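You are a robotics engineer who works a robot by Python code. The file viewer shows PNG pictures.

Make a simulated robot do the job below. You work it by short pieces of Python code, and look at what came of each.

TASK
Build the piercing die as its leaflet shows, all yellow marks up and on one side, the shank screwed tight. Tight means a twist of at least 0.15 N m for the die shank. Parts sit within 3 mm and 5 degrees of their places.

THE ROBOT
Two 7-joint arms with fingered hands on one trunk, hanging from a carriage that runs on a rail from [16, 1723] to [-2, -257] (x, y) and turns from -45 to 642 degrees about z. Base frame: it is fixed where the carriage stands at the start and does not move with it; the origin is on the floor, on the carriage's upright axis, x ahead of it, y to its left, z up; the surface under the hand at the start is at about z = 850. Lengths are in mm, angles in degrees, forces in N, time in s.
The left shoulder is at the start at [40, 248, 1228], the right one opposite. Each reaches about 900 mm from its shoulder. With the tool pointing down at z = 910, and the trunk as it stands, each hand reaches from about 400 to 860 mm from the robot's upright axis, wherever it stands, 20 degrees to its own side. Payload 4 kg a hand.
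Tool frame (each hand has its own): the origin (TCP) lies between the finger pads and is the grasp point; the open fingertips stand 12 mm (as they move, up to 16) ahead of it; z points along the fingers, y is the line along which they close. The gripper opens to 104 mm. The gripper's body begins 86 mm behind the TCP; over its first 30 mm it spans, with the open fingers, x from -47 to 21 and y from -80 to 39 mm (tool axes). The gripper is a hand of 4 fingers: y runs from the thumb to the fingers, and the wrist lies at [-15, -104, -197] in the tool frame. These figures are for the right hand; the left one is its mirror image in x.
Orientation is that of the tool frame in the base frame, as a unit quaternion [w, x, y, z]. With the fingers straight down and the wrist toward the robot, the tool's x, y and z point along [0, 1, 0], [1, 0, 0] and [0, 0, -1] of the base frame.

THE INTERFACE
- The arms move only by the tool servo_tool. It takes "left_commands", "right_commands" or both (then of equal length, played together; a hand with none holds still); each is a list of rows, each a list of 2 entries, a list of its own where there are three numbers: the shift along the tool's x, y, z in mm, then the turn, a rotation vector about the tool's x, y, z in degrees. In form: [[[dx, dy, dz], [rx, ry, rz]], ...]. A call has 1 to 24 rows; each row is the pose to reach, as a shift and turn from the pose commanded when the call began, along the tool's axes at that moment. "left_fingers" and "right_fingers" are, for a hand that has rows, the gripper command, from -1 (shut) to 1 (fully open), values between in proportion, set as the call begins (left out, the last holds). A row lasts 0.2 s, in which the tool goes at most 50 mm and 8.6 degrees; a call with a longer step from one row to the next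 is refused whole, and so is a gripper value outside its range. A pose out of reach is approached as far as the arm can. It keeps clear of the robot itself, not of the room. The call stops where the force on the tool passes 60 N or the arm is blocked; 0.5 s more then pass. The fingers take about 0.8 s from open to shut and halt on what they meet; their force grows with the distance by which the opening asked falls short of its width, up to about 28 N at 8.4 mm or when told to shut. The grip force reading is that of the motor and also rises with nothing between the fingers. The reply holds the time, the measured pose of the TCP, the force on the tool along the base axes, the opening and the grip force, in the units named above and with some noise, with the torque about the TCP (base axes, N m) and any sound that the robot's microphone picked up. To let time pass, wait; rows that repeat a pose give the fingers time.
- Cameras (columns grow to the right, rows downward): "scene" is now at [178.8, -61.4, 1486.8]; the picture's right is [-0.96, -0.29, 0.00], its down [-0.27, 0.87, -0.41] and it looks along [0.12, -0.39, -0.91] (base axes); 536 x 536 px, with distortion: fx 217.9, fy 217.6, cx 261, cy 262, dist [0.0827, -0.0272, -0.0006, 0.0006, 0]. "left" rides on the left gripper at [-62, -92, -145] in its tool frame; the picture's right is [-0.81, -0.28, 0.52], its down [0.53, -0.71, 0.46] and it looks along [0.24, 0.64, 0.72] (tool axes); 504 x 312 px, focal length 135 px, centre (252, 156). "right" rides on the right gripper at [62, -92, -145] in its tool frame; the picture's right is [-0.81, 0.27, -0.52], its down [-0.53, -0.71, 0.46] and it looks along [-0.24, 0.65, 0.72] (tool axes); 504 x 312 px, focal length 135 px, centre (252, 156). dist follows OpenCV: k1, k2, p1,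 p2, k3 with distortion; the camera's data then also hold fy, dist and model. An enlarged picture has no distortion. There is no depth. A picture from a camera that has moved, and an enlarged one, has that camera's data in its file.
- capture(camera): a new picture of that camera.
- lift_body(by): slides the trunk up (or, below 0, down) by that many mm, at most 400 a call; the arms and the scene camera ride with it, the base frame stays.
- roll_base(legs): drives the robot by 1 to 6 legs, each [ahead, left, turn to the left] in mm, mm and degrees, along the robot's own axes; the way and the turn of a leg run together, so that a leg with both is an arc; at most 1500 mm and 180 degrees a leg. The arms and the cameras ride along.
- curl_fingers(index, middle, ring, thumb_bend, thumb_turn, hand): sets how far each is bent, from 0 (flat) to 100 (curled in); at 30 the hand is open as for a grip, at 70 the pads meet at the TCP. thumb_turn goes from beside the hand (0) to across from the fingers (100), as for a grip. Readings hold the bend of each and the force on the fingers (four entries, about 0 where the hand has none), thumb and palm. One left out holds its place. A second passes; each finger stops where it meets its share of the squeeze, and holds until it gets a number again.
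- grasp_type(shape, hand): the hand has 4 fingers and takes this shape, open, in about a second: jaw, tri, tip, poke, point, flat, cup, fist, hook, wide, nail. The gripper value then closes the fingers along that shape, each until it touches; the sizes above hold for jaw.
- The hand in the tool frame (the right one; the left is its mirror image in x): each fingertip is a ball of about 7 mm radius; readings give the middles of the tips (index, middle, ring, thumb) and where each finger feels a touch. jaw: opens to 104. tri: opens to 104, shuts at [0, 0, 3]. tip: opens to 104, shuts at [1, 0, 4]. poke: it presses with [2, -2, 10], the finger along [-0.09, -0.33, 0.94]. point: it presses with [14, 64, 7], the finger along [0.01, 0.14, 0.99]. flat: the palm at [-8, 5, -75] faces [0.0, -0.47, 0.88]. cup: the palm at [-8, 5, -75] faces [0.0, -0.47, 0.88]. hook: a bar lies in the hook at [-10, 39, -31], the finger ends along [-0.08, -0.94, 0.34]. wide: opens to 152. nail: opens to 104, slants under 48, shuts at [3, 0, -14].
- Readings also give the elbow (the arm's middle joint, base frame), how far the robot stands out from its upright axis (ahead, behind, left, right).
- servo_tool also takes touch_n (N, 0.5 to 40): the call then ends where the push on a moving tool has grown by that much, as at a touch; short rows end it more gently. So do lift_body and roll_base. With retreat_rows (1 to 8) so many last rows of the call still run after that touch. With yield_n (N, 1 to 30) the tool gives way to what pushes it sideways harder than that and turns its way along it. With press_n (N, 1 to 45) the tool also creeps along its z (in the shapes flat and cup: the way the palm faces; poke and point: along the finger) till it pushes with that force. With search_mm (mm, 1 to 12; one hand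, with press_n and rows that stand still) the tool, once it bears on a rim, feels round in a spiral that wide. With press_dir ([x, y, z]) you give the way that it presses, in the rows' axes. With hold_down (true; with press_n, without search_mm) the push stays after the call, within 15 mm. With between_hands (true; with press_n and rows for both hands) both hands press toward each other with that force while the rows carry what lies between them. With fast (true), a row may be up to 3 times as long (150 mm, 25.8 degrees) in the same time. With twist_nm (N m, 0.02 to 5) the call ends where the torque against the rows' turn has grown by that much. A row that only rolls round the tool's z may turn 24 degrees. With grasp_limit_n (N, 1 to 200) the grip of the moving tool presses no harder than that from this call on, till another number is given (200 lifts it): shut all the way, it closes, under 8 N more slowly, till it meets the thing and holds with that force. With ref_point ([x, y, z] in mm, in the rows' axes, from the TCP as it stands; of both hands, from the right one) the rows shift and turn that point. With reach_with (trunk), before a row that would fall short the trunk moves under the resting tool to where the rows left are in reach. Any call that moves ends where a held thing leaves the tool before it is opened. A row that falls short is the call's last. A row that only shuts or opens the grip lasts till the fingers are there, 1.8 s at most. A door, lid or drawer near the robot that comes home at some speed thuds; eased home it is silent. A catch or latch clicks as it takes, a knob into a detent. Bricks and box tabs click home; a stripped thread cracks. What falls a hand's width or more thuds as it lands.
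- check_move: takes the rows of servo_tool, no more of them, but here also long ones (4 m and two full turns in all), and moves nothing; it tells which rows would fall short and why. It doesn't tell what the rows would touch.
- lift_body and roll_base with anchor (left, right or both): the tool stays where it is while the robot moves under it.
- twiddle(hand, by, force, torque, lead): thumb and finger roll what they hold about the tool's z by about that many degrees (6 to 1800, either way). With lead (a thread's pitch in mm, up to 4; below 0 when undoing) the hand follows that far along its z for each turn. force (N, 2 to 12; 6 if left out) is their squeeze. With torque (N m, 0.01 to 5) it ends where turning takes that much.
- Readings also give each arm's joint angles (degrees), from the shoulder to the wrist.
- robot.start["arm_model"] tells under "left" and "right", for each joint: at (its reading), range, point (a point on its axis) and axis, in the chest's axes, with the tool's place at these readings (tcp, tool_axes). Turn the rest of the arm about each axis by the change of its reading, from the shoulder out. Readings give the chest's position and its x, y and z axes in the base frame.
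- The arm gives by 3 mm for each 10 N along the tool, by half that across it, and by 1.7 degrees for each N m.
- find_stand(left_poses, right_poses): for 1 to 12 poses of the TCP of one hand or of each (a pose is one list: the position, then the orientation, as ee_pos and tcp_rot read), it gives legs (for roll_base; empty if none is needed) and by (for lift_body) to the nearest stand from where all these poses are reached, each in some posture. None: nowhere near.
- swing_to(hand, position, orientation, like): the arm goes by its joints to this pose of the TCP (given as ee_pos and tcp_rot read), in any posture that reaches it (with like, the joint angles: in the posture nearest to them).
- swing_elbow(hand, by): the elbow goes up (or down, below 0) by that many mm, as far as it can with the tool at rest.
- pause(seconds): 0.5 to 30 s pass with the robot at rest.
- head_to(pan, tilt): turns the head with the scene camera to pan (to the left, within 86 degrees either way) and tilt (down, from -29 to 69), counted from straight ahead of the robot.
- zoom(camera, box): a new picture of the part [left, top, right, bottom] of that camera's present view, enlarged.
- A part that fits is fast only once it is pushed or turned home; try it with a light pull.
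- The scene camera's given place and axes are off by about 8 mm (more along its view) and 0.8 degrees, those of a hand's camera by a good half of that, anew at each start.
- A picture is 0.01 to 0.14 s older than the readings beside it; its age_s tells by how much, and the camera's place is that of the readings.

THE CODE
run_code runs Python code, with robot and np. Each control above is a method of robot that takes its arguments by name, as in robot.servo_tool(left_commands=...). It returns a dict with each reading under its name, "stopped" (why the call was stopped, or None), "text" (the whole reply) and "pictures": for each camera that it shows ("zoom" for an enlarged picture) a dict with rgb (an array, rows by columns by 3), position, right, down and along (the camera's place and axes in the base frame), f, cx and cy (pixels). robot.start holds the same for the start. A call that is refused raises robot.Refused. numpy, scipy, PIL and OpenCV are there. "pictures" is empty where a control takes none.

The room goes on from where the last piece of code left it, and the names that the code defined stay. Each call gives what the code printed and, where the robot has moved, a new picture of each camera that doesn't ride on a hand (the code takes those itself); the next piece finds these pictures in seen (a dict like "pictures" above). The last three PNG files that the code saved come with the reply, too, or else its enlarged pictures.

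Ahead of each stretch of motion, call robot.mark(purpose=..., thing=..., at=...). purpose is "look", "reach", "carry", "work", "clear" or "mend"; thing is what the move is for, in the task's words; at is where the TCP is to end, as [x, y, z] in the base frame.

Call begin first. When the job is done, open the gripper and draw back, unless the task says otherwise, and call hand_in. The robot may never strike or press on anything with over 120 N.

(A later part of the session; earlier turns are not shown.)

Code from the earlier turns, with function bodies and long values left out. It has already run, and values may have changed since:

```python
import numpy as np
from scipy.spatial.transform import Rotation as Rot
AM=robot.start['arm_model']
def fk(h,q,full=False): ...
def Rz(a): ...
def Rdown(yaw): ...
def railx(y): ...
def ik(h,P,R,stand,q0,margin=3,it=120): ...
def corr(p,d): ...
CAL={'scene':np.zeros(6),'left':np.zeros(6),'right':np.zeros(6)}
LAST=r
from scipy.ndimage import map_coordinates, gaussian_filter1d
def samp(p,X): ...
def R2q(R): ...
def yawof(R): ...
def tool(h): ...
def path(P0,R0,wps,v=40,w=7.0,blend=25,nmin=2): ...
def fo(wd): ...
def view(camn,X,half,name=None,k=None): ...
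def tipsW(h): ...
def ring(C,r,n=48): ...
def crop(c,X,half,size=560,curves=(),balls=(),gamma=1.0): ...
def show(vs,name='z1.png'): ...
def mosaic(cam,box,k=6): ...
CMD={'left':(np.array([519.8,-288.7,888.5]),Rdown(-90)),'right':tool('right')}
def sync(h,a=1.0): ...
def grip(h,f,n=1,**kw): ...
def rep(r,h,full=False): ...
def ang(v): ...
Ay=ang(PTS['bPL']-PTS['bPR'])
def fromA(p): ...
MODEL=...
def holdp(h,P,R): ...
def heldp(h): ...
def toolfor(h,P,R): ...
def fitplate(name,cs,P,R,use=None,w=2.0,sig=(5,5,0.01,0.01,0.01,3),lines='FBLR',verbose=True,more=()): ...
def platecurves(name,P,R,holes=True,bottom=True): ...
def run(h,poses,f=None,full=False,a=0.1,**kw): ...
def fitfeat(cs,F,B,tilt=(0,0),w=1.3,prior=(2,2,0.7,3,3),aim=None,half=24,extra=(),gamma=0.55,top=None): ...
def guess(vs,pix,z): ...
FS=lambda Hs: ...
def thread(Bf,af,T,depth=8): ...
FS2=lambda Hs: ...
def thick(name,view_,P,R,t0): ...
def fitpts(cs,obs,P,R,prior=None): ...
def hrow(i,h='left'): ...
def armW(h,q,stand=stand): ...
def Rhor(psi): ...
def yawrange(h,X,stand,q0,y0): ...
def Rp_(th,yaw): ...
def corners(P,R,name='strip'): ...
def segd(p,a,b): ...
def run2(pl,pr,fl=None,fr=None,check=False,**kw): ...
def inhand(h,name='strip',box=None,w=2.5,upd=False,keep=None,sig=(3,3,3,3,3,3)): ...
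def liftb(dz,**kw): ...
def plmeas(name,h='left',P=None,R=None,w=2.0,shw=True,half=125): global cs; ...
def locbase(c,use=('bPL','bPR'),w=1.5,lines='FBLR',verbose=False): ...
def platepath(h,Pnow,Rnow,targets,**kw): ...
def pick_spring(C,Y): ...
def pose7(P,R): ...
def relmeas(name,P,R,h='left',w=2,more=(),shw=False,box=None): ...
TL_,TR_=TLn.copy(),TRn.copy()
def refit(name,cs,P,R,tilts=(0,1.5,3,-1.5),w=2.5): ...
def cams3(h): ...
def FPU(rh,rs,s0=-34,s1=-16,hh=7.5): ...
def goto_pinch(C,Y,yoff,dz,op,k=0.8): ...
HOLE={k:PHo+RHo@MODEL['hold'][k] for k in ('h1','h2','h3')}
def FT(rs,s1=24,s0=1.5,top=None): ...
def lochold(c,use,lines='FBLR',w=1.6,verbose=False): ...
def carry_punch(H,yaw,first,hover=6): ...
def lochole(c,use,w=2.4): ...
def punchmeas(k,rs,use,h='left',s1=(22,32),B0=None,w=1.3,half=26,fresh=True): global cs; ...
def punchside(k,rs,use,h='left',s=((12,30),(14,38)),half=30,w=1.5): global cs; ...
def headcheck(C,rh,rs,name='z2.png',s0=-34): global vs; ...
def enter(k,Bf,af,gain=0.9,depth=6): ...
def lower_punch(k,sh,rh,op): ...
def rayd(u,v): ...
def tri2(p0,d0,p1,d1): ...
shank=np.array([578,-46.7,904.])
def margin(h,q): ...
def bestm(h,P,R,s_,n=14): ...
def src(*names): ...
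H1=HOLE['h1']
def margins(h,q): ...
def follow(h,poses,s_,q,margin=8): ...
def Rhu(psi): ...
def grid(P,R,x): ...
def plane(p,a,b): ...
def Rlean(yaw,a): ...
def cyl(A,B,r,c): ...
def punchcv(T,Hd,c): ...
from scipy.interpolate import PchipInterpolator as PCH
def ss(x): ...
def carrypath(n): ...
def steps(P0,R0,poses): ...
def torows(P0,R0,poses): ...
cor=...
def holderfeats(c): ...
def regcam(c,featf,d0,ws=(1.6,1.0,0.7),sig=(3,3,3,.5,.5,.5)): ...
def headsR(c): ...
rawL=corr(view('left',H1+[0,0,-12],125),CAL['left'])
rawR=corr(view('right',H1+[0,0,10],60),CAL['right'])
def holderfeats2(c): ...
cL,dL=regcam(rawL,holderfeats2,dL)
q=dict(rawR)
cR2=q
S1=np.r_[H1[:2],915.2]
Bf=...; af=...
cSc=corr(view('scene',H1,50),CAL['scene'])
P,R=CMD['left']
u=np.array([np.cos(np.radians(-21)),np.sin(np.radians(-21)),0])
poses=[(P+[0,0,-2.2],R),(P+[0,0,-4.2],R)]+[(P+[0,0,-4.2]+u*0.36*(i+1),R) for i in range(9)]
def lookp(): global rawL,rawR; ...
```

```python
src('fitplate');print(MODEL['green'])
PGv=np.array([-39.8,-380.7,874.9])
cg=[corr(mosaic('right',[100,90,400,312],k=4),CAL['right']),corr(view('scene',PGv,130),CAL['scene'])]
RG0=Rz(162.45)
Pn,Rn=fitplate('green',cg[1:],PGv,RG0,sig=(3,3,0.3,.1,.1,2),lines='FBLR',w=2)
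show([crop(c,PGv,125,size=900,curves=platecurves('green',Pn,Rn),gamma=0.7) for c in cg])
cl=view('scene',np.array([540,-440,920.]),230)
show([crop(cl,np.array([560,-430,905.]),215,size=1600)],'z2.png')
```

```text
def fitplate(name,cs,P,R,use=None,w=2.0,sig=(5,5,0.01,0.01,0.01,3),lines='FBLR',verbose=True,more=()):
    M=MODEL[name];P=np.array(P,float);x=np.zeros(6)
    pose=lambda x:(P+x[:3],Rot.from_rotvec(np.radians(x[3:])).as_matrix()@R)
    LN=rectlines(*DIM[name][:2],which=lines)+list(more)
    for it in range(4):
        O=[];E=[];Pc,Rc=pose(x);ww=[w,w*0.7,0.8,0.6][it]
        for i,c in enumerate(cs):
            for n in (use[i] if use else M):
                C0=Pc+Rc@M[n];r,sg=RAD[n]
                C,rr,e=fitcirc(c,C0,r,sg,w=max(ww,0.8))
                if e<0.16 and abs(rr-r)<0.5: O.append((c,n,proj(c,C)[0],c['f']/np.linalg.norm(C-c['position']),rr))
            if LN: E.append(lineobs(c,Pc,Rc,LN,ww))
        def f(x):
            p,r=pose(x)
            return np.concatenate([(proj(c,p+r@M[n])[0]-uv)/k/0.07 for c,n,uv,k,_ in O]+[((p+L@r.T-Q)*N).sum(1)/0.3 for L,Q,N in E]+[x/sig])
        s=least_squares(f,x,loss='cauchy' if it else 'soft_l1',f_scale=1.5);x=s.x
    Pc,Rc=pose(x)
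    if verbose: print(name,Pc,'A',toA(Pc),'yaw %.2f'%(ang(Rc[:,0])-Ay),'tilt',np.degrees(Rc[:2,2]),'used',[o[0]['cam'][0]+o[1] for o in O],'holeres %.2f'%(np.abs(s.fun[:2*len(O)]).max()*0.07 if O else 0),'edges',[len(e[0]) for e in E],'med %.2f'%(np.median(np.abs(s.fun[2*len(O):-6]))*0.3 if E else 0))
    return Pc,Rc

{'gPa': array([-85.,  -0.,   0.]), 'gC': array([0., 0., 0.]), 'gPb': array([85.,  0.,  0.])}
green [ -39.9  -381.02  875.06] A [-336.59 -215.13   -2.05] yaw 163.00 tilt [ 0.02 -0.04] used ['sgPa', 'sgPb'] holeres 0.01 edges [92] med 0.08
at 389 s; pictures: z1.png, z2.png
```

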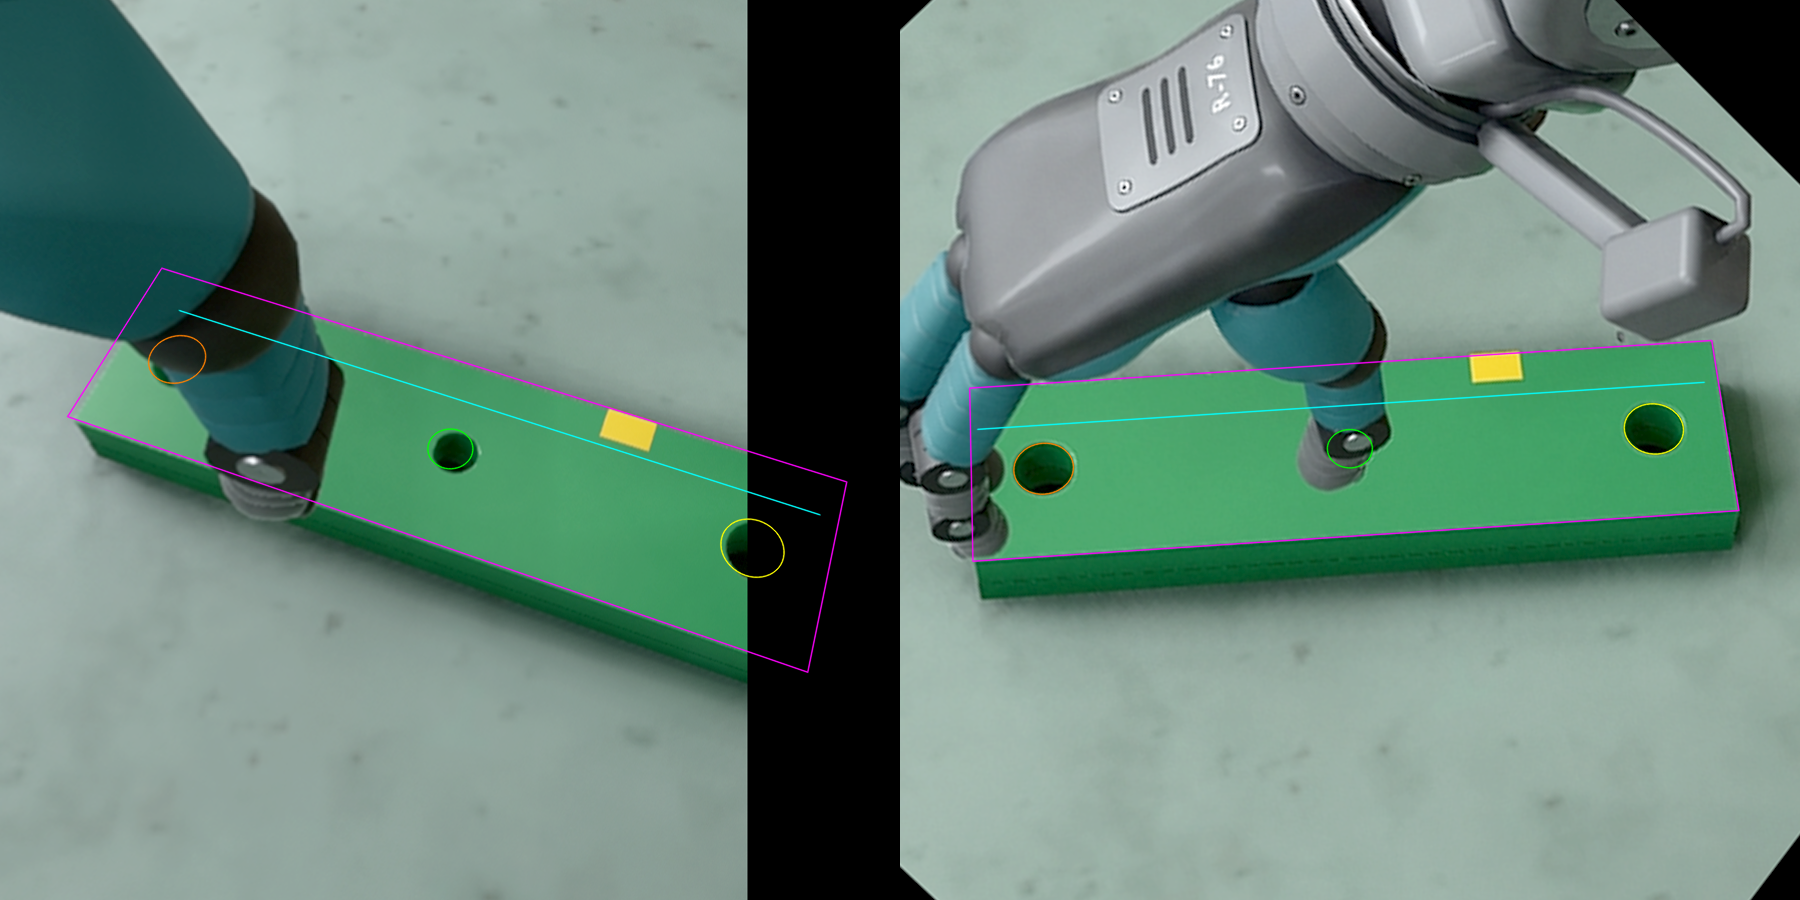

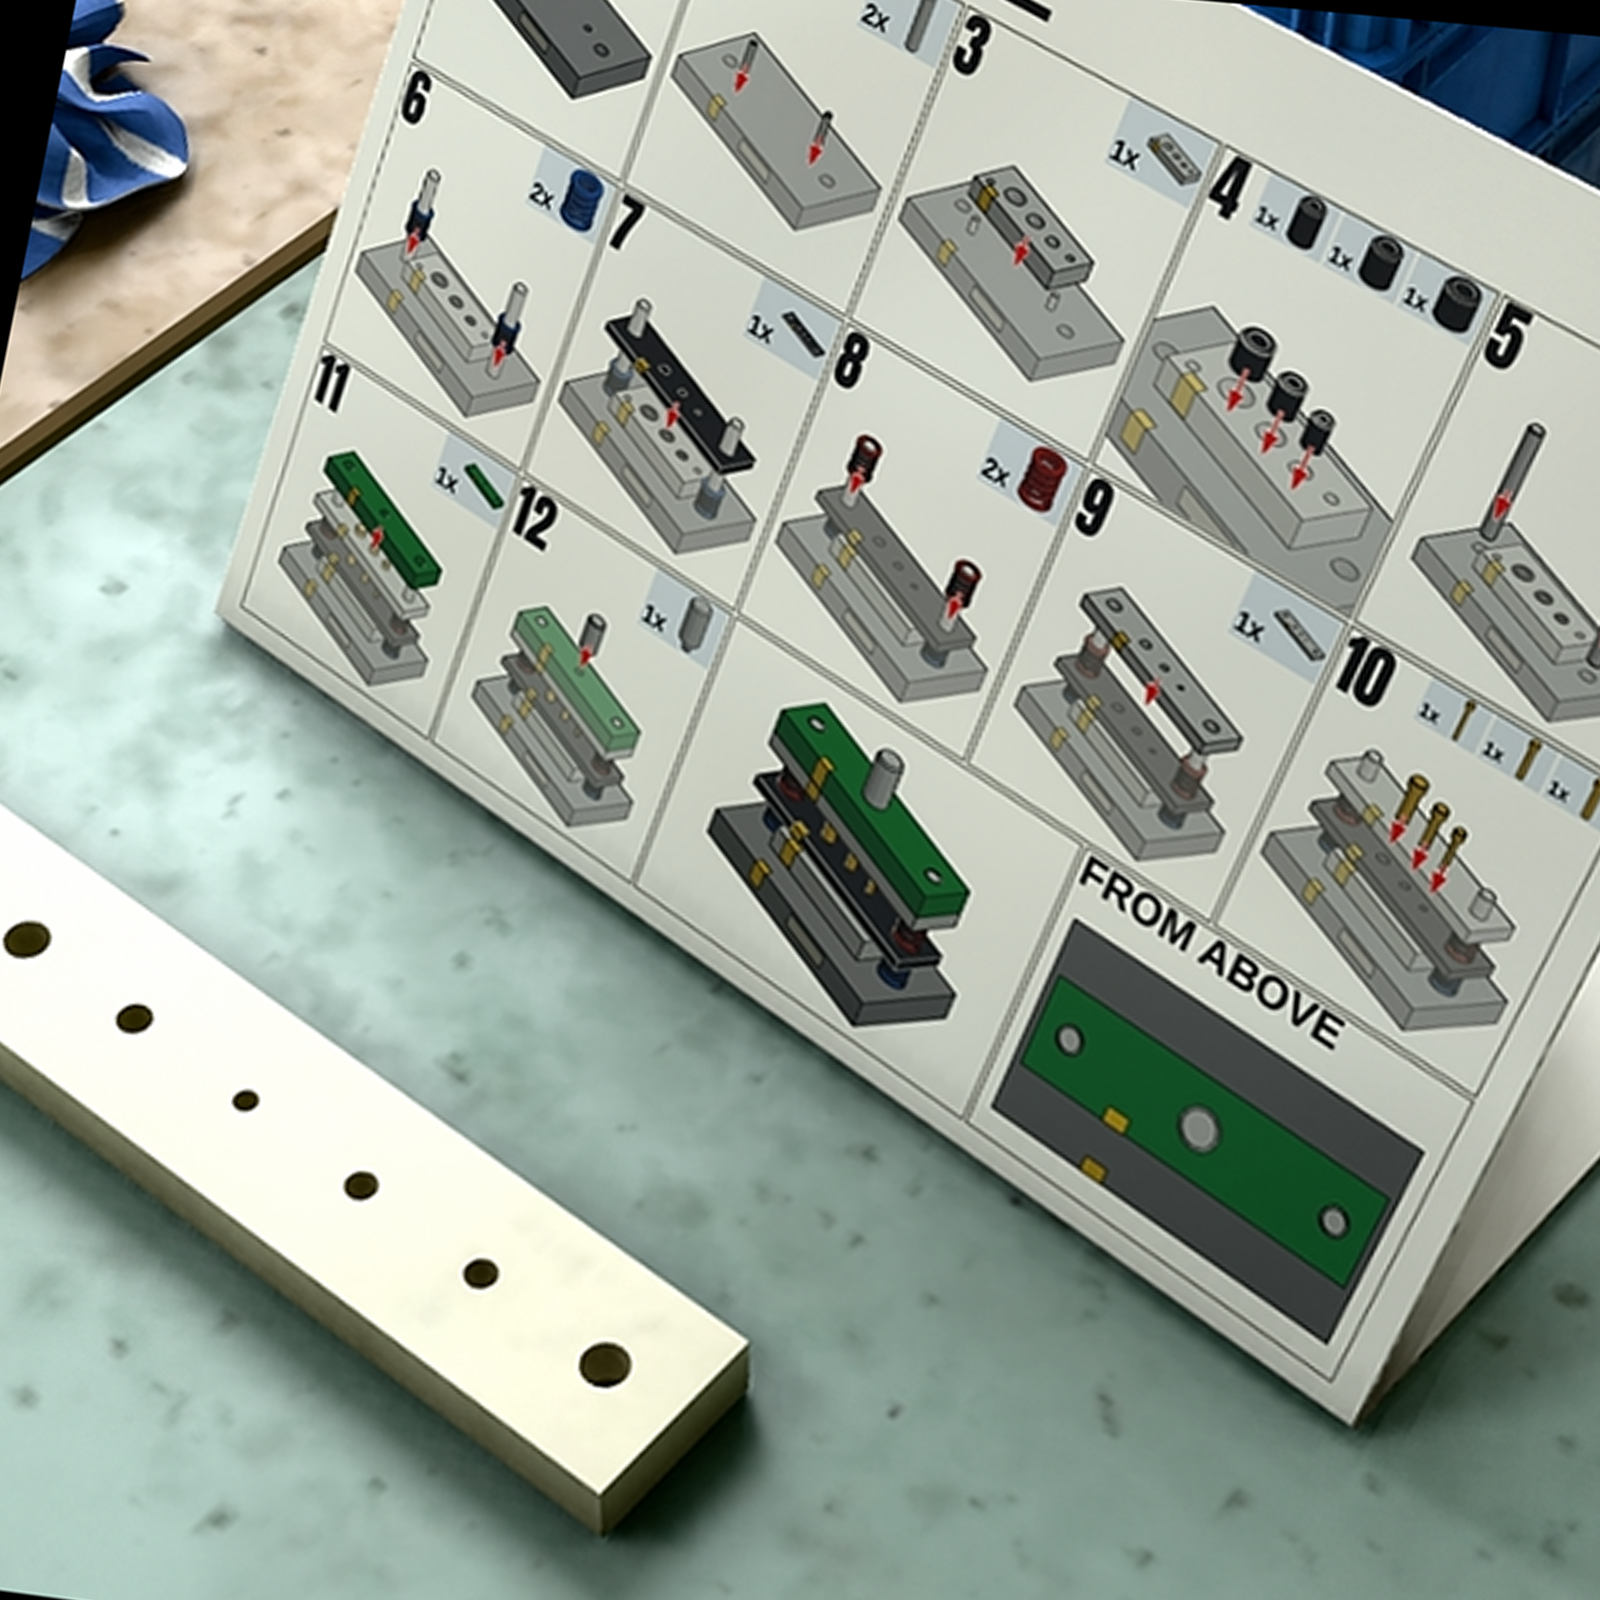

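```python
PGn,RGn=Pn,Rn
c=cg[1]
for y in (-28,):
    zs=np.arange(-30,-3,0.05);xs=np.linspace(-80,80,41)
    S=samp(c,PGn+np.stack([np.array([[x,y,z] for z in zs]) for x in xs])@RGn.T).mean(0)
    g=np.linalg.norm(gaussian_filter1d(S,4,axis=0,order=1),axis=1);print('bottom edge at',zs[g.argmax()])
yawP=ang(RGn[:,1]);yawT=90+Ay;print(yawP,yawT)
Gg=PGn+[0,0,-10.0]
Tg=np.array([298.75,-169.17,984.1+7+24-10-4])
PR0,RR0=CMD['right']
w_in=[(Gg+[8,6,70],Rdown(yawP+12)),(Gg+[0,0,40],Rdown(yawP)),(Gg,None)]
pin=path(PR0,RR0,w_in,v=30,w=8,blend=15);print(len(pin))
def greenpath(G,T,n=24,y0=yawP,y1=yawT):
    t=np.arange(1,n+1)/n
    kt=[0,0.08,0.25,0.5,0.72,0.88,1.0]
    kp=np.array([G,G+[0,0,10],G+[15,8,70],[G[0]+0.42*(T[0]-G[0]),G[1]+0.42*(T[1]-G[1]),T[2]+14],[G[0]+0.82*(T[0]-G[0]),G[1]+0.82*(T[1]-G[1]),T[2]+22],T+[-8,-5,14],T])
    u=np.clip((t-0.05)/0.9,0,1);e=0.2
    s=np.where(u<e,u*u/(2*e),np.where(u>1-e,1-e-(1-u)**2/(2*e),u-e/2))/(1-e)
    return [(p,Rdown(y0+(y1-y0)*si)) for p,si in zip(PCH(kt,kp)(t),s)]
gp=greenpath(Gg,Tg,16)
allp=pin[2::3]+[pin[-1]]+gp+[(Tg-[0,0,32],Rdown(yawT))];print(len(allp))
print(robot.check_move(right_commands=torows(PR0,RR0,allp[-24:]))['text'])
s_=(232,-46.2,1392)
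for (q,e,m),(p,R) in zip(follow('right',allp,s_,np.array(LAST['right_joint angles'])),allp): print(q.round(),round(e,1),m,p.round(),round(yawof(R)),armW('right',q,s_)[[3,5]].round().tolist())
print(AM['right']['range'])
```

```text
bottom edge at -21.949999999999886
-107.57083202155883 89.43414191928777
15
23
right hand would fall short: row 4, 5, 6, 7, 8, 9, 18, 19, 20, 21, 22, 23 (row 4: joint 1, 2 at its end (1 is at the shoulder); short by 13.0 mm and 8.0 degrees; another posture of the arm reaches the last pose; with reach_with the robot looks for a place from which the rows are in reach)
right fingertips at the last pose, as now bent (base frame): [[289.0, -127.0, 963.0], [307.0, -127.0, 963.0], [323.0, -176.0, 1023.0], [298.0, -212.0, 965.0]]
[-51. 107.   4. 116.  13. -18.  84.] 0.1 15 [  17. -343.  967.] -32 [[-307.0, -252.0, 1430.0], [-80.0, -301.0, 1164.0]]
[-22.  76. -12. 119.  24. -45.  64.] 0.0 25 [  -1. -355.  955.] -56 [[-378.0, -181.0, 1300.0], [-73.0, -278.0, 1152.0]]
[-19.  64. -11. 118.  15. -63.  77.] 0.0 25 [ -19. -367.  943.] -79 [[-372.0, -154.0, 1244.0], [-54.0, -267.0, 1141.0]]
[-13.  53. -13. 112.   8. -79.  89.] 0.0 25 [ -37. -379.  918.] -103 [[-344.0, -132.0, 1188.0], [-29.0, -273.0, 1115.0]]
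[-10.  47. -17. 103.   2. -76.  92.] 0.1 25 [ -40. -381.  865.] -108 [[-323.0, -120.0, 1161.0], [-23.0, -277.0, 1062.0]]
[-10.  47. -17. 103.   2. -76.  92.] 0.1 25 [ -40. -381.  865.] -108 [[-323.0, -120.0, 1161.0], [-23.0, -277.0, 1062.0]]
[-10.  47. -17. 104.   3. -77.  92.] 0.0 25 [ -40. -381.  872.] -107 [[-325.0, -121.0, 1164.0], [-23.0, -277.0, 1069.0]]
[-12.  50. -16. 107.   5. -75.  90.] 0.0 25 [ -39. -380.  887.] -103 [[-336.0, -126.0, 1176.0], [-29.0, -275.0, 1084.0]]
[-15.  56. -14. 112.   9. -70.  84.] 0.0 25 [ -33. -377.  911.] -93 [[-354.0, -138.0, 1203.0], [-42.0, -272.0, 1108.0]]
[-20.  65. -11. 116.  16. -60.  76.] 0.0 25 [ -25. -373.  935.] -77 [[-374.0, -156.0, 1248.0], [-62.0, -274.0, 1132.0]]
[-23.  74. -10. 119.  23. -48.  67.] 0.1 25 [  -6. -362.  959.] -60 [[-379.0, -178.0, 1295.0], [-71.0, -278.0, 1156.0]]
[-18.  80. -14. 121.  33. -40.  51.] 0.0 15 [  26. -341.  984.] -43 [[-373.0, -195.0, 1322.0], [-61.0, -280.0, 1181.0]]
[ -5.  78. -22. 121.  49. -39.  26.] 0.0 15 [  65. -316. 1004.] -26 [[-362.0, -202.0, 1310.0], [-36.0, -284.0, 1202.0]]
[  7.  71. -29. 119.  64. -44.  -0.] 0.4 25 [ 102. -292. 1015.] -9 [[-339.0, -208.0, 1278.0], [-3.0, -291.0, 1212.0]]
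[ 17.  63. -34. 115.  73. -53. -22.] 0.0 25 [ 141. -267. 1019.] 8 [[-302.0, -215.0, 1242.0], [40.0, -297.0, 1216.0]]
[ 26.  53. -39. 108.  79. -63. -38.] 0.0 25 [ 184. -241. 1021.] 25 [[-249.0, -222.0, 1213.0], [96.0, -299.0, 1219.0]]
[ 34.  44. -44. 100.  83. -73. -53.] 0.1 25 [ 222. -217. 1023.] 42 [[-190.0, -228.0, 1199.0], [155.0, -298.0, 1220.0]]
[ 41.  36. -49.  92.  86. -82. -67.] 0.1 25 [ 251. -199. 1023.] 59 [[-135.0, -229.0, 1197.0], [210.0, -297.0, 1220.0]]
[ 47.  28. -53.  82.  88. -89. -80.] 0.0 25 [ 275. -184. 1020.] 75 [[-84.0, -225.0, 1202.0], [263.0, -289.0, 1217.0]]
[ 54.  25. -63.  76.  94. -90. -89.] 0.0 25 [ 290. -175. 1015.] 85 [[-53.0, -231.0, 1225.0], [296.0, -280.0, 1213.0]]
[ 57.  23. -67.  72.  96. -90. -93.] 0.0 25 [ 296. -171. 1010.] 89 [[-39.0, -231.0, 1233.0], [310.0, -275.0, 1207.0]]
[ 57.  22. -67.  71.  95. -89. -94.] 0.0 25 [ 299. -169. 1001.] 89 [[-36.0, -228.0, 1231.0], [313.0, -274.0, 1198.0]]
[ 55.  21. -68.  67.  94. -87. -97.] 0.0 25 [ 299. -169.  969.] 89 [[-32.0, -220.0, 1221.0], [313.0, -274.0, 1166.0]]
[[-66.0, 170.0], [-23.0, 147.0], [-147.0, 147.0], [2.0, 144.0], [-164.0, 164.0], [-115.0, 115.0], [-172.0, 172.0]]
at 389 s; pictures: scene
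```

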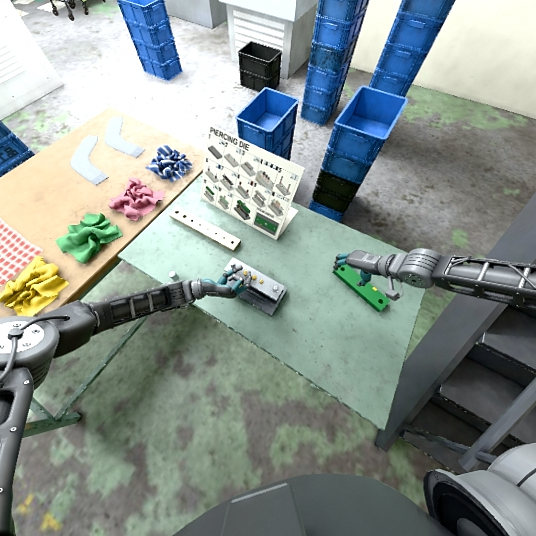

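```python
print(shank)
SH=np.array(shank,float)
P,R=CMD['left']
wl=[(P+[5,28,9],R),(P+[25,80,34],Rp_(-82,-188)),([470,-55,1020],Rp_(-42,-170)),(SH+[-12,0,88],Rp_(-6,-152)),(SH+[0,0,62],Rdown(-150))]
pl=path(P,R,wl,v=32,w=7.5,blend=18);print(len(pl),steps(P,R,pl))
print(robot.check_move(left_commands=torows(P,R,pl))['text'])
ol=follow('left',pl,s_,np.array(LAST['left_joint angles']))
for (q,e,m),(p,R_) in list(zip(ol,pl))[::3]+[(ol[-1],pl[-1])]: print(q.round(),round(e,1),m,p.round(),'cam',(p+R_@[-62,-92,-145]).round())
Hg=Gg+[0,0,62]
qH,e=ik('right',Hg,Rdown(yawP),s_,[-10,50,-15,112,8,-80,90],margin=20);print(qH.round(),e)
qa=np.array(LAST['right_joint angles'])
for t in np.linspace(0,1,11):
    q=qa+(qH-qa)*t;p,Rr=fk('right',q)[:2];p=Rz(s_[1])@p+[railx(s_[0]),s_[0],s_[2]];Rr=Rz(s_[1])@Rr
    print(round(t,1),p.round(),'tips z',(p+np.array([[9,42,12],[0,-44,12]])@Rr.T)[:,2].round(),'elbow',armW('right',q,s_)[3].round())
```

```text
[578.  -46.7 904. ]
17 (array([11., 26., 31., 25., 19., 19., 19., 19., 19., 19., 18., 18., 18., 18., 19., 19.,  9.]), array([0. , 1.1, 3.4, 4.8, 7.2, 7.4, 7.4, 7.4, 7.4, 7.3, 7.4, 7.4, 7.4, 7.4, 7.3, 5.1, 1.9]))
left hand would fall short: row 10, 11, 12, 13, 14, 15, 16, 17 (row 10: joint 3, 7 at its end (1 is at the shoulder); short by 15.0 mm and 6.0 degrees; another posture of the arm reaches the last pose; with reach_with the robot looks for a place from which the rows are in reach)
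left fingertips at the last pose, as now bent (base frame): [[559.0, -49.0, 963.0], [568.0, -65.0, 963.0], [598.0, -66.0, 1023.0], [596.0, -38.0, 964.0]]
[  71.   23. -131.   70. -137.  -59.  117.] 0.0 15 [ 335. -153.  982.] cam [451. -25. 921.]
[  80.   40. -132.   91. -144.  -47.  123.] 0.0 15 [ 364.  -84. 1012.] cam [474.  58. 976.]
[  93.   44. -139.   97. -149.  -34.  148.] 0.1 8 [ 420.  -68. 1017.] cam [ 507.   92. 1033.]
[  95.   47. -139.   99. -156.  -22.  164.] 57.2 8 [ 476.  -55. 1018.] cam [ 540.  101. 1089.]
[  75.   47. -100.   79.  -51.   50.   70.] 0.0 25 [ 529.  -50. 1003.] cam [ 579.   84. 1116.]
[  75.   33. -103.   52.  -46.   67.   78.] 0.1 25 [574. -47. 974.] cam [ 622.   56. 1117.]
[  74.   30. -103.   47.  -46.   69.   77.] 0.0 25 [578. -47. 966.] cam [ 627.   53. 1111.]
[-12.  52. -13. 112.   8. -83.  91.] 0.0033120107147308394
0.0 [  31. -336.  975.] tips z [963. 963.] elbow [-327. -242. 1405.]
0.1 [   1. -350.  969.] tips z [954. 960.] elbow [-347. -228. 1393.]
0.2 [ -25. -360.  962.] tips z [945. 955.] elbow [-363. -214. 1377.]
0.3 [ -47. -368.  954.] tips z [936. 949.] elbow [-376. -200. 1358.]
0.4 [ -63. -374.  946.] tips z [927. 942.] elbow [-385. -187. 1336.]
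0.5 [ -74. -378.  938.] tips z [919. 934.] elbow [-389. -175. 1312.]
0.6 [ -78. -380.  931.] tips z [912. 926.] elbow [-388. -163. 1287.]
0.7 [ -77. -381.  926.] tips z [908. 919.] elbow [-383. -154. 1261.]
0.8 [ -70. -382.  923.] tips z [906. 915.] elbow [-373. -145. 1234.]
0.9 [ -57. -382.  923.] tips z [908. 913.] elbow [-358. -139. 1209.]
1.0 [ -40. -381.  927.] tips z [915. 915.] elbow [-339. -133. 1185.]
at 389 s; pictures: scene
```

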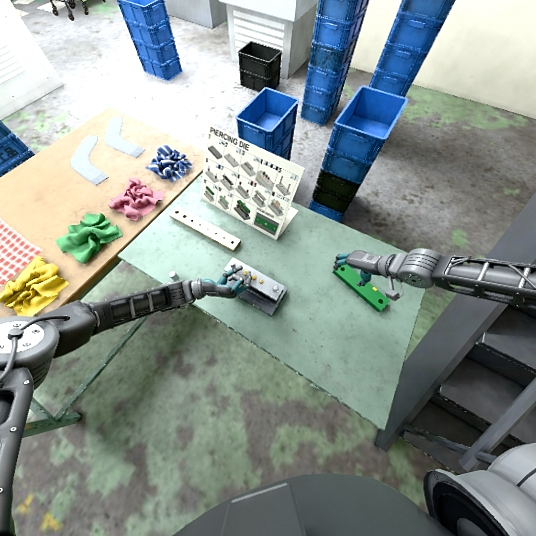

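```python
P,R=CMD['left'];PkL=np.array([368,-55,1028.])
pl=path(P,R,[(P+[5,28,9],R),(PkL,R)],v=28,w=7.5,blend=18)
t=robot.check_move(left_commands=torows(P,R,pl))['text'];print(t);assert t.startswith('every')
robot.mark(purpose='clear',thing='large punch',at=[float(v) for v in PkL])
r=run('left',pl,full=True)
robot.mark(purpose='reach',thing='green top plate',at=[float(v) for v in Gg])
r=robot.swing_to(hand='right',position=[float(v) for v in Hg],orientation=[float(v) for v in R2q(Rdown(yawP))],like=[float(v) for v in qH])
rep(r,'right',True);sync('right');print(CMD['right'][0]-Hg,yawof(CMD['right'][1]))
c=corr(mosaic('right',[60,60,360,312],k=4),CAL['right'])
Pn,Rn=fitplate('green',[c],PGn,RGn,sig=(3,3,1.5,.5,.5,2),lines='FBLR',w=2.5)
cL=corr(view('left',H1+[-30,0,-20],140),CAL['left'])
show([crop(c,PGn,125,size=900,curves=platecurves('green',Pn,Rn),gamma=0.7,balls=tipsW('right')[[0,1,3]]),crop(cL,H1+[-30,0,-15],110,size=900,gamma=0.8)])
```

```text
every row is in reach
left fingertips at the last pose, as now bent (base frame): [[351.0, -56.0, 1020.0], [351.0, -57.0, 1038.0], [386.0, -3.0, 1055.0], [387.0, -62.0, 1028.0]]
t391.1 left [ 368.9  -56.2 1029.4] yaw 170.0 tilt [ -9.99 -56.4 ] F [-0.2, 0.4, 0.9] T [-0.01, -0.02, 0.03] w 20.8 g 0.0 ff [0.0, 0.0, 0.1, 0.1, 0.0, 0.0] | stop: None
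   tips [[-9.3, 18.1, 4.4], [8.9, 18.3, 3.9], [24.8, -7.1, -56.7], [0.4, -19.3, 3.1]] q [81.3, 41.3, -137.2, 90.2, -141.2, -59.0, 114.7] chest [1.3, 231.2, 1391.4]
   err [ 0.9 -1.2  1.4]
t393.5 right [ -39.1 -380.8  927.3] yaw -107.6 tilt [-0.11  0.02] F [-0.5, 0.5, -1.0] T [-0.01, 0.02, 0.01] w 69.3 g 0.0 ff [0.0, 0.0, 0.0, 0.1, 0.0, 0.1] | stop: None
   tips [[8.8, 41.7, 3.9], [-9.1, 41.8, 3.5], [-24.4, -7.4, -54.4], [-0.9, -43.4, 2.8]] q [-11.5, 52.6, -13.3, 112.6, 8.4, -83.0, 91.9] chest [1.7, 232.4, 1391.4]
[0.8  0.22 0.24] -107.60559158158372
green [ -39.02 -380.34  874.71] A [-335.72 -214.44   -2.4 ] yaw 162.98 tilt [ 0.39 -0.31] used ['rgPa', 'rgC', 'rgPb'] holeres 0.51 edges [88] med 0.08
at 393 s; pictures: scene, z1.png
```

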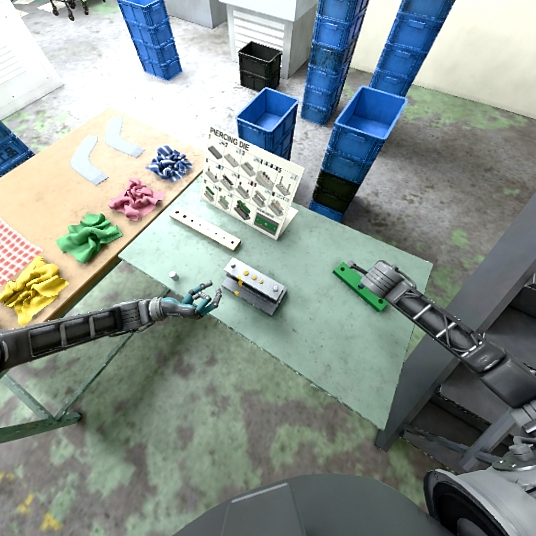

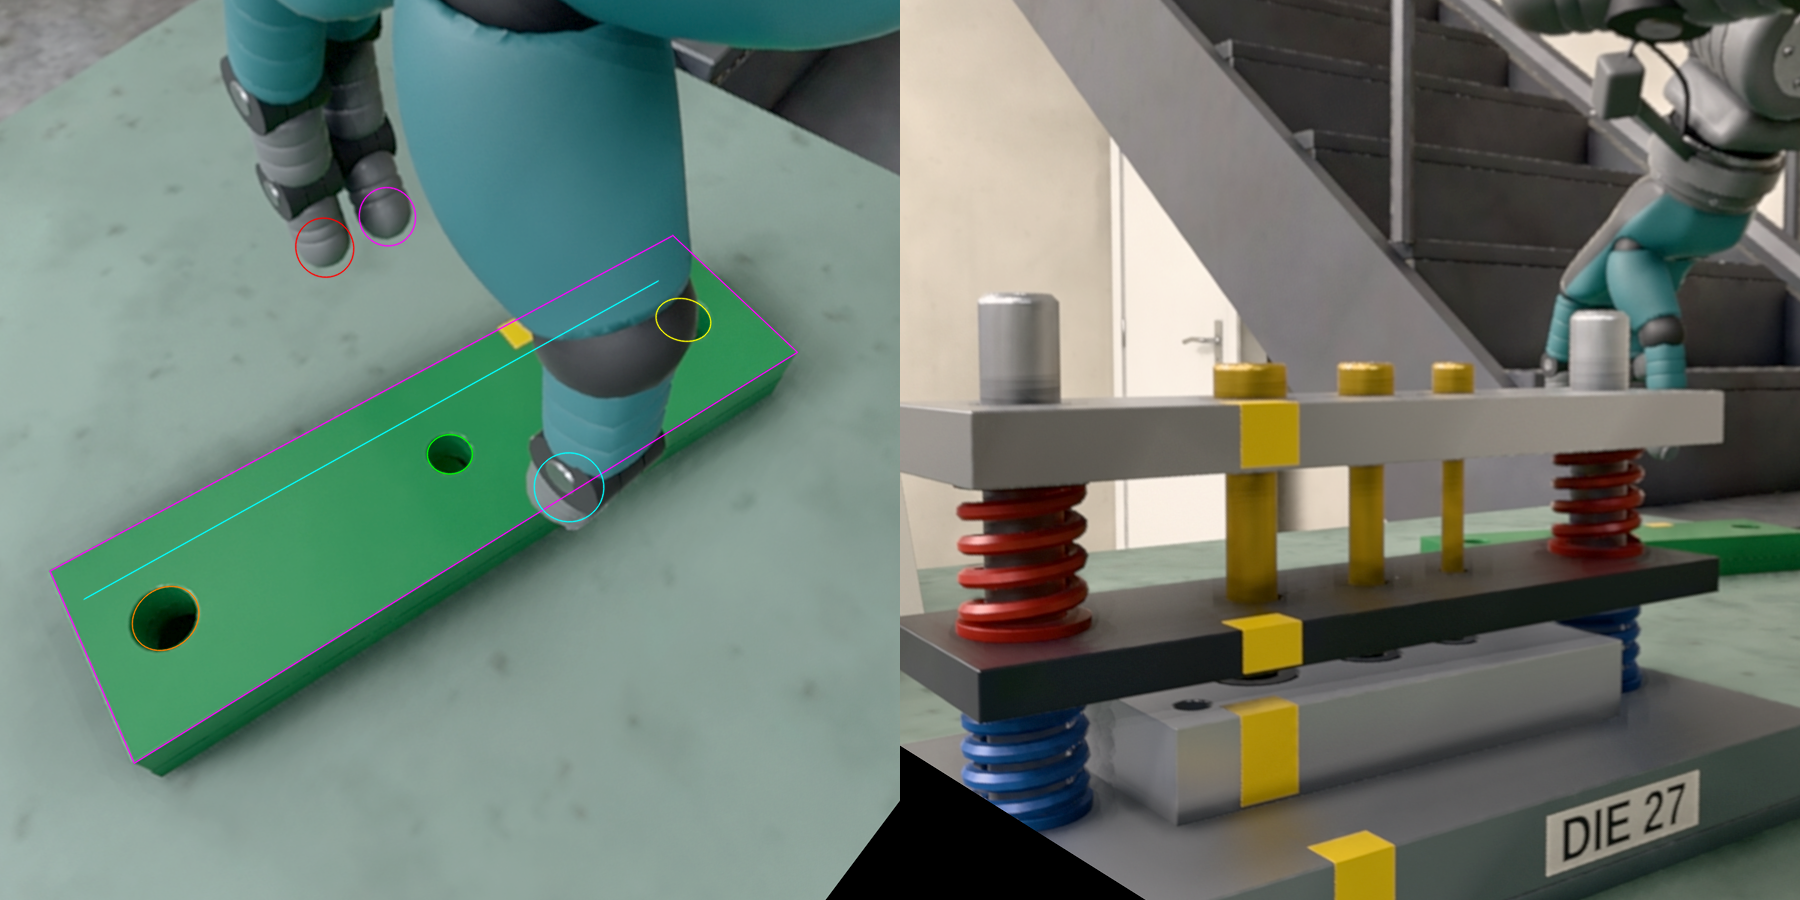

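```python
PGr,RGr=Pn,Rn
Gg=np.array([-39.3,-380.55,865.0]);Tg=np.array([298.75,-169.17,984.1+8+22-9.5+3])
gp=greenpath(Gg,Tg,21)
allp=[(Gg,Rdown(yawP))]+gp+[(Tg-[0,0,20],Rdown(yawT)),(Tg-[0,0,36],Rdown(yawT))]
t=robot.check_move(right_commands=torows(*CMD['right'],allp))['text'];print(t)
assert t.startswith('every')
pz=[(np.r_[Gg[:2],z],Rdown(yawP)) for z in (920,908,896,885,877,871,867.5,865.5,864)]
r=run('right',pz[:5],f=fo(76),a=0,full=True) if False else run('right',pz,f=fo(76),touch_n=2.5,a=0,full=True)
c=corr(mosaic('right',[40,60,340,312],k=4),CAL['right'])
Pn,Rn=fitplate('green',[c],PGr,RGr,use=[['gPa','gC']],sig=(3,3,1.5,.5,.5,2),lines='FBLR',w=2.5)
Pt,Rt=tool('right');print('plate in tool',Rt.T@(Pn-Pt))
show([crop(c,PGn,110,size=900,curves=platecurves('green',Pn,Rn),gamma=0.7,balls=tipsW('right')[[0,1,3]])])
```

```text
every row is in reach
right fingertips at the last pose, as now bent (base frame): [[289.0, -127.0, 968.0], [307.0, -127.0, 968.0], [323.0, -176.0, 1027.0], [297.0, -212.0, 969.0]]
t396.6 right [ -40.5 -381.4  862.4] yaw -107.4 tilt [-0.11  0.02] F [1.0, -0.1, 0.5] T [-0.01, -0.03, 0.0] w 76.4 g 0.1 ff [0.1, 0.1, 0.1, 0.0, 0.0, 0.0] | stop: None
   tips [[8.7, 44.7, 4.0], [-7.5, 45.3, 4.2], [-24.4, -7.4, -54.4], [0.1, -44.8, 3.3]] q [-9.7, 47.2, -17.9, 102.9, 2.6, -75.7, 92.6] chest [1.7, 232.3, 1391.4]
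   err [-1.2  -0.85 -1.6 ]
green [ -39.33 -380.17  873.85] A [-336.03 -214.28   -3.26] yaw 163.09 tilt [ 0.36 -0.06] used ['rgPa', 'rgC'] holeres 0.45 edges [85] med 0.04
plate in tool [  0.73  -1.52 -11.45]
at 397 s; pictures: scene, z1.png
```

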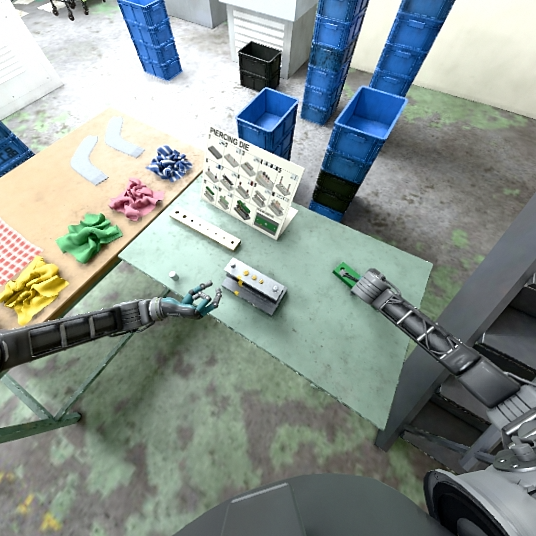

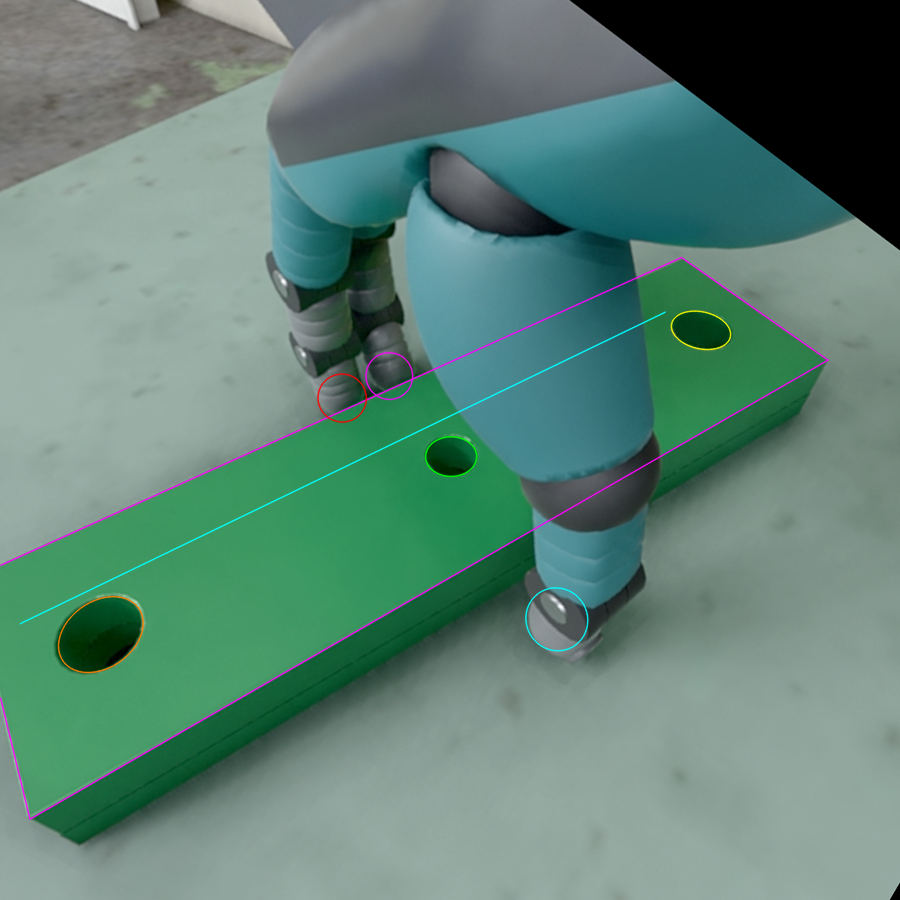

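```python
r=grip('right',-1,grasp_limit_n=200)
ff=r['right_finger forces']
if min(ff[0],ff[1])<9 or ff[4]<20: r=grip('right',-1)
F0=np.array(r['right_wrist_force'])
robot.mark(purpose='carry',thing='green top plate',at=[298.8,-169.2,972.0])
P,R=CMD['right'];holdp('right',Pn,Rn)
r=run('right',[(P+[0,0,dz],R) for dz in (3,8,14,20,24)],a=0,full=True)
Ph,Rh=heldp('right')
c=corr(mosaic('right',[40,80,330,300],k=3),CAL['right'])
Pn,Rn=fitplate('green',[c],Ph,Rh,use=[['gPa','gC','gPb']],sig=(3,3,3,2,2,2),lines='FBLR',w=2.5)
Pt,Rt=tool('right');print('plate in tool',Rt.T@(Pn-Pt),'rot',np.degrees(Rot.from_matrix(Rt.T@Rn@np.diag([-1,1,-1.])).as_rotvec()))
show([crop(c,Pn,110,size=900,curves=platecurves('green',Pn,Rn),gamma=0.7,balls=tipsW('right')[[0,1,3]])])
```

```text
t398.2 right [ -40.7 -381.9  862.6] yaw -107.4 tilt [-0.11  0.02] F [-0.8, -1.3, 1.4] T [-0.01, -0.06, 0.02] w 51.0 g 28.5 ff [4.2, 4.2, 0.1, 0.0, 7.4, 0.0] | stop: None
   > right_touch: [[9.4, 25.5, 4.3], [-8.2, 25.9, 3.6], -, [-0.6, -29.9, 3.0]]
   tips [[8.8, 31.3, 4.2], [-8.4, 30.6, 3.7], [-25.2, -6.7, -55.7], [-0.5, -35.1, 2.5]] q [-9.7, 47.2, -17.9, 102.9, 2.6, -75.7, 92.6] chest [1.6, 232.2, 1391.4]
   err [-1.4  -1.35 -1.4 ]
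t398.9 right [ -40.6 -381.3  862.5] yaw -107.5 tilt [-0.1   0.13] F [-0.7, -0.6, -0.5] T [0.02, -0.02, -0.04] w 43.7 g 28.5 ff [13.8, 14.3, 0.0, 0.1, 27.7, 0.0] | stop: None
   > right_touch: [[8.8, 26.4, 3.8], [-7.5, 26.7, 4.0], -, [0.1, -28.9, 2.7]]
   tips [[8.8, 31.3, 4.2], [-8.4, 30.6, 3.7], [-24.8, -6.1, -63.1], [0.1, -33.7, 2.8]] q [-9.8, 47.1, -17.9, 102.9, 2.7, -75.8, 92.6] chest [1.7, 232.3, 1391.4]
   err [-1.3  -0.75 -1.5 ]
t400.3 right [ -40.8 -379.4  886.3] yaw -107.4 tilt [-0.11  0.02] F [0.2, -0.2, -5.7] T [0.02, -0.03, -0.02] w 43.5 g 27.8 ff [13.1, 14.2, 0.0, 0.0, 27.2, 0.1] | stop: None
   > right_touch: [[8.6, 27.4, 4.0], [-7.6, 26.7, 3.7], -, [-0.8, -29.0, 2.9]]
   tips [[8.8, 31.3, 4.2], [-8.4, 30.6, 3.7], [-24.7, -4.7, -64.7], [0.1, -33.7, 2.8]] q [-10.5, 49.6, -16.5, 106.9, 4.9, -78.5, 92.6] chest [1.7, 232.7, 1391.7]
   err [-1.5   1.15 -1.7 ]
green [ -39.49 -377.96  897.23] A [-336.22 -212.07   20.12] yaw 163.61 tilt [0.41 0.23] used ['rgPa', 'rgC', 'rgPb'] holeres 0.49 edges [84] med 0.08
plate in tool [  0.8   -1.76 -10.94] rot [-0.33 -0.21 -0.41]
at 400 s; pictures: scene, z1.png
```

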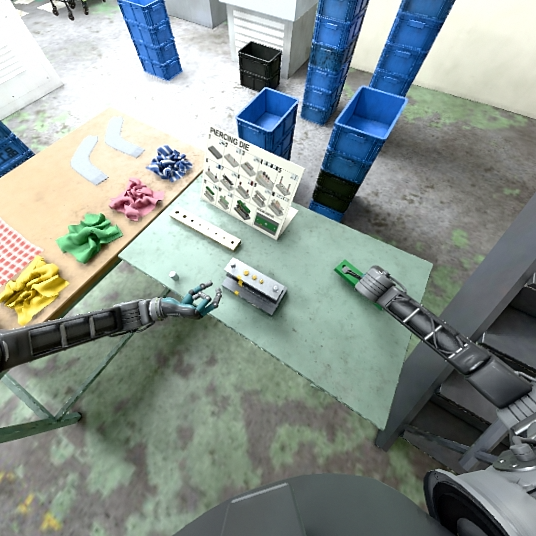

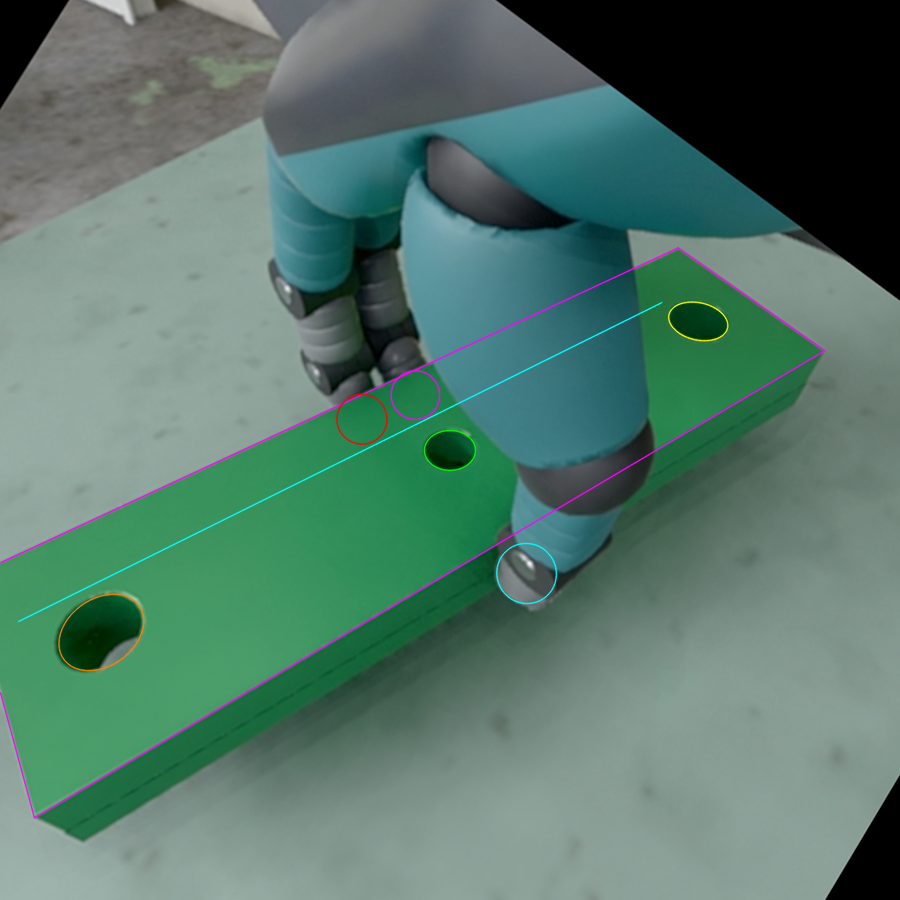

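```python
holdp('right',Pn,Rn)
PT_=np.array([298.75,-169.17,984.1+9+22]);RT_=Rz(Ay)
Tg,RTg=toolfor('right',PT_,RT_);print(Tg,yawof(RTg),np.degrees(RTg[:2,2]))
G,R0=CMD['right'];n=24
t=np.arange(1,n+1)/n
kt=[0,0.06,0.22,0.48,0.72,0.88,1.0]
kp=np.array([G,G+[1,0,10],G+[22,12,62],[G[0]+0.42*(Tg[0]-G[0]),G[1]+0.42*(Tg[1]-G[1]),Tg[2]+12],[G[0]+0.82*(Tg[0]-G[0]),G[1]+0.82*(Tg[1]-G[1]),Tg[2]+18],Tg+[-12,-8,11],Tg])
wv=np.ones(n);wv[0]=0.55;wv[-1]=0.5;s=np.cumsum(wv)/wv.sum()
y0=yawof(R0);y1=yawof(RTg);tl=Rot.from_matrix(Rdown(y1).T@RTg).as_rotvec()
gp=[(p,Rdown(y0+(y1-y0)*si)@Rot.from_rotvec(tl*si).as_matrix()) for p,si in zip(PCH(kt,kp)(t),s)]
print(steps(G,R0,gp))
tx=robot.check_move(right_commands=torows(G,R0,gp))['text'];print(tx);assert tx.startswith('every')
r=run('right',gp,a=0,full=True)
Ph,Rh=heldp('right');print(Ph,ang(Rh[:,0]))
rawL=corr(view('left',H1+[-30,0,5],150),CAL['left']);rawR=corr(mosaic('right',[40,60,340,312],k=4),CAL['right']);rawS=corr(view('scene',fromA([0,0,70]),150),CAL['scene'])
cv=platecurves('green',Ph,Rh)+[ring(TL_,7.9),ring(TR_,7.9),cor]
show([crop(c,Ph-[0,0,30],125,size=660,curves=cv,gamma=0.75) for c in (rawL,rawR,rawS)])
```

```text
[ 299.54 -167.48 1004.15] 89.02482934502868 [-0.21 -0.32]
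(array([ 6.,  9., 14., 17., 17., 17., 22., 26., 29., 29., 28., 26., 29., 31., 30., 28., 24., 19., 18., 15., 11.,  8.,  7.,  5.]), array([4.7, 8.5, 8.5, 8.5, 8.5, 8.5, 8.5, 8.5, 8.5, 8.5, 8.5, 8.5, 8.5, 8.5, 8.5, 8.5, 8.5, 8.5, 8.5, 8.5, 8.5, 8.5, 8.5, 4.3]))
every row is in reach
right fingertips at the last pose, as now bent (base frame): [[290.0, -136.0, 1000.0], [307.0, -137.0, 1000.0], [324.0, -173.0, 1070.0], [298.0, -202.0, 1002.0]]
t405.4 right [ 298.1 -168.3 1003.5] yaw 88.9 tilt [ 0.11 -0.12] F [-1.0, -0.5, -6.0] T [-0.02, 0.0, -0.01] w 43.0 g 27.7 ff [13.4, 13.8, 0.0, 0.0, 27.0, 0.0] | stop: None
   > right_touch: [[8.6, 26.8, 3.9], [-8.9, 26.8, 3.6], -, [-0.3, -28.7, 3.3]]
   tips [[8.8, 31.3, 4.2], [-9.4, 31.6, 4.0], [-25.2, -4.3, -65.4], [0.1, -33.7, 2.8]] q [50.6, 19.7, -56.6, 71.9, 86.7, -95.3, -92.4] chest [1.9, 232.0, 1390.7]
   err [-1.44 -0.82 -0.65]
[ 297.24 -170.02 1014.44] -0.7360331054541931
at 405 s; pictures: scene, z1.png
```

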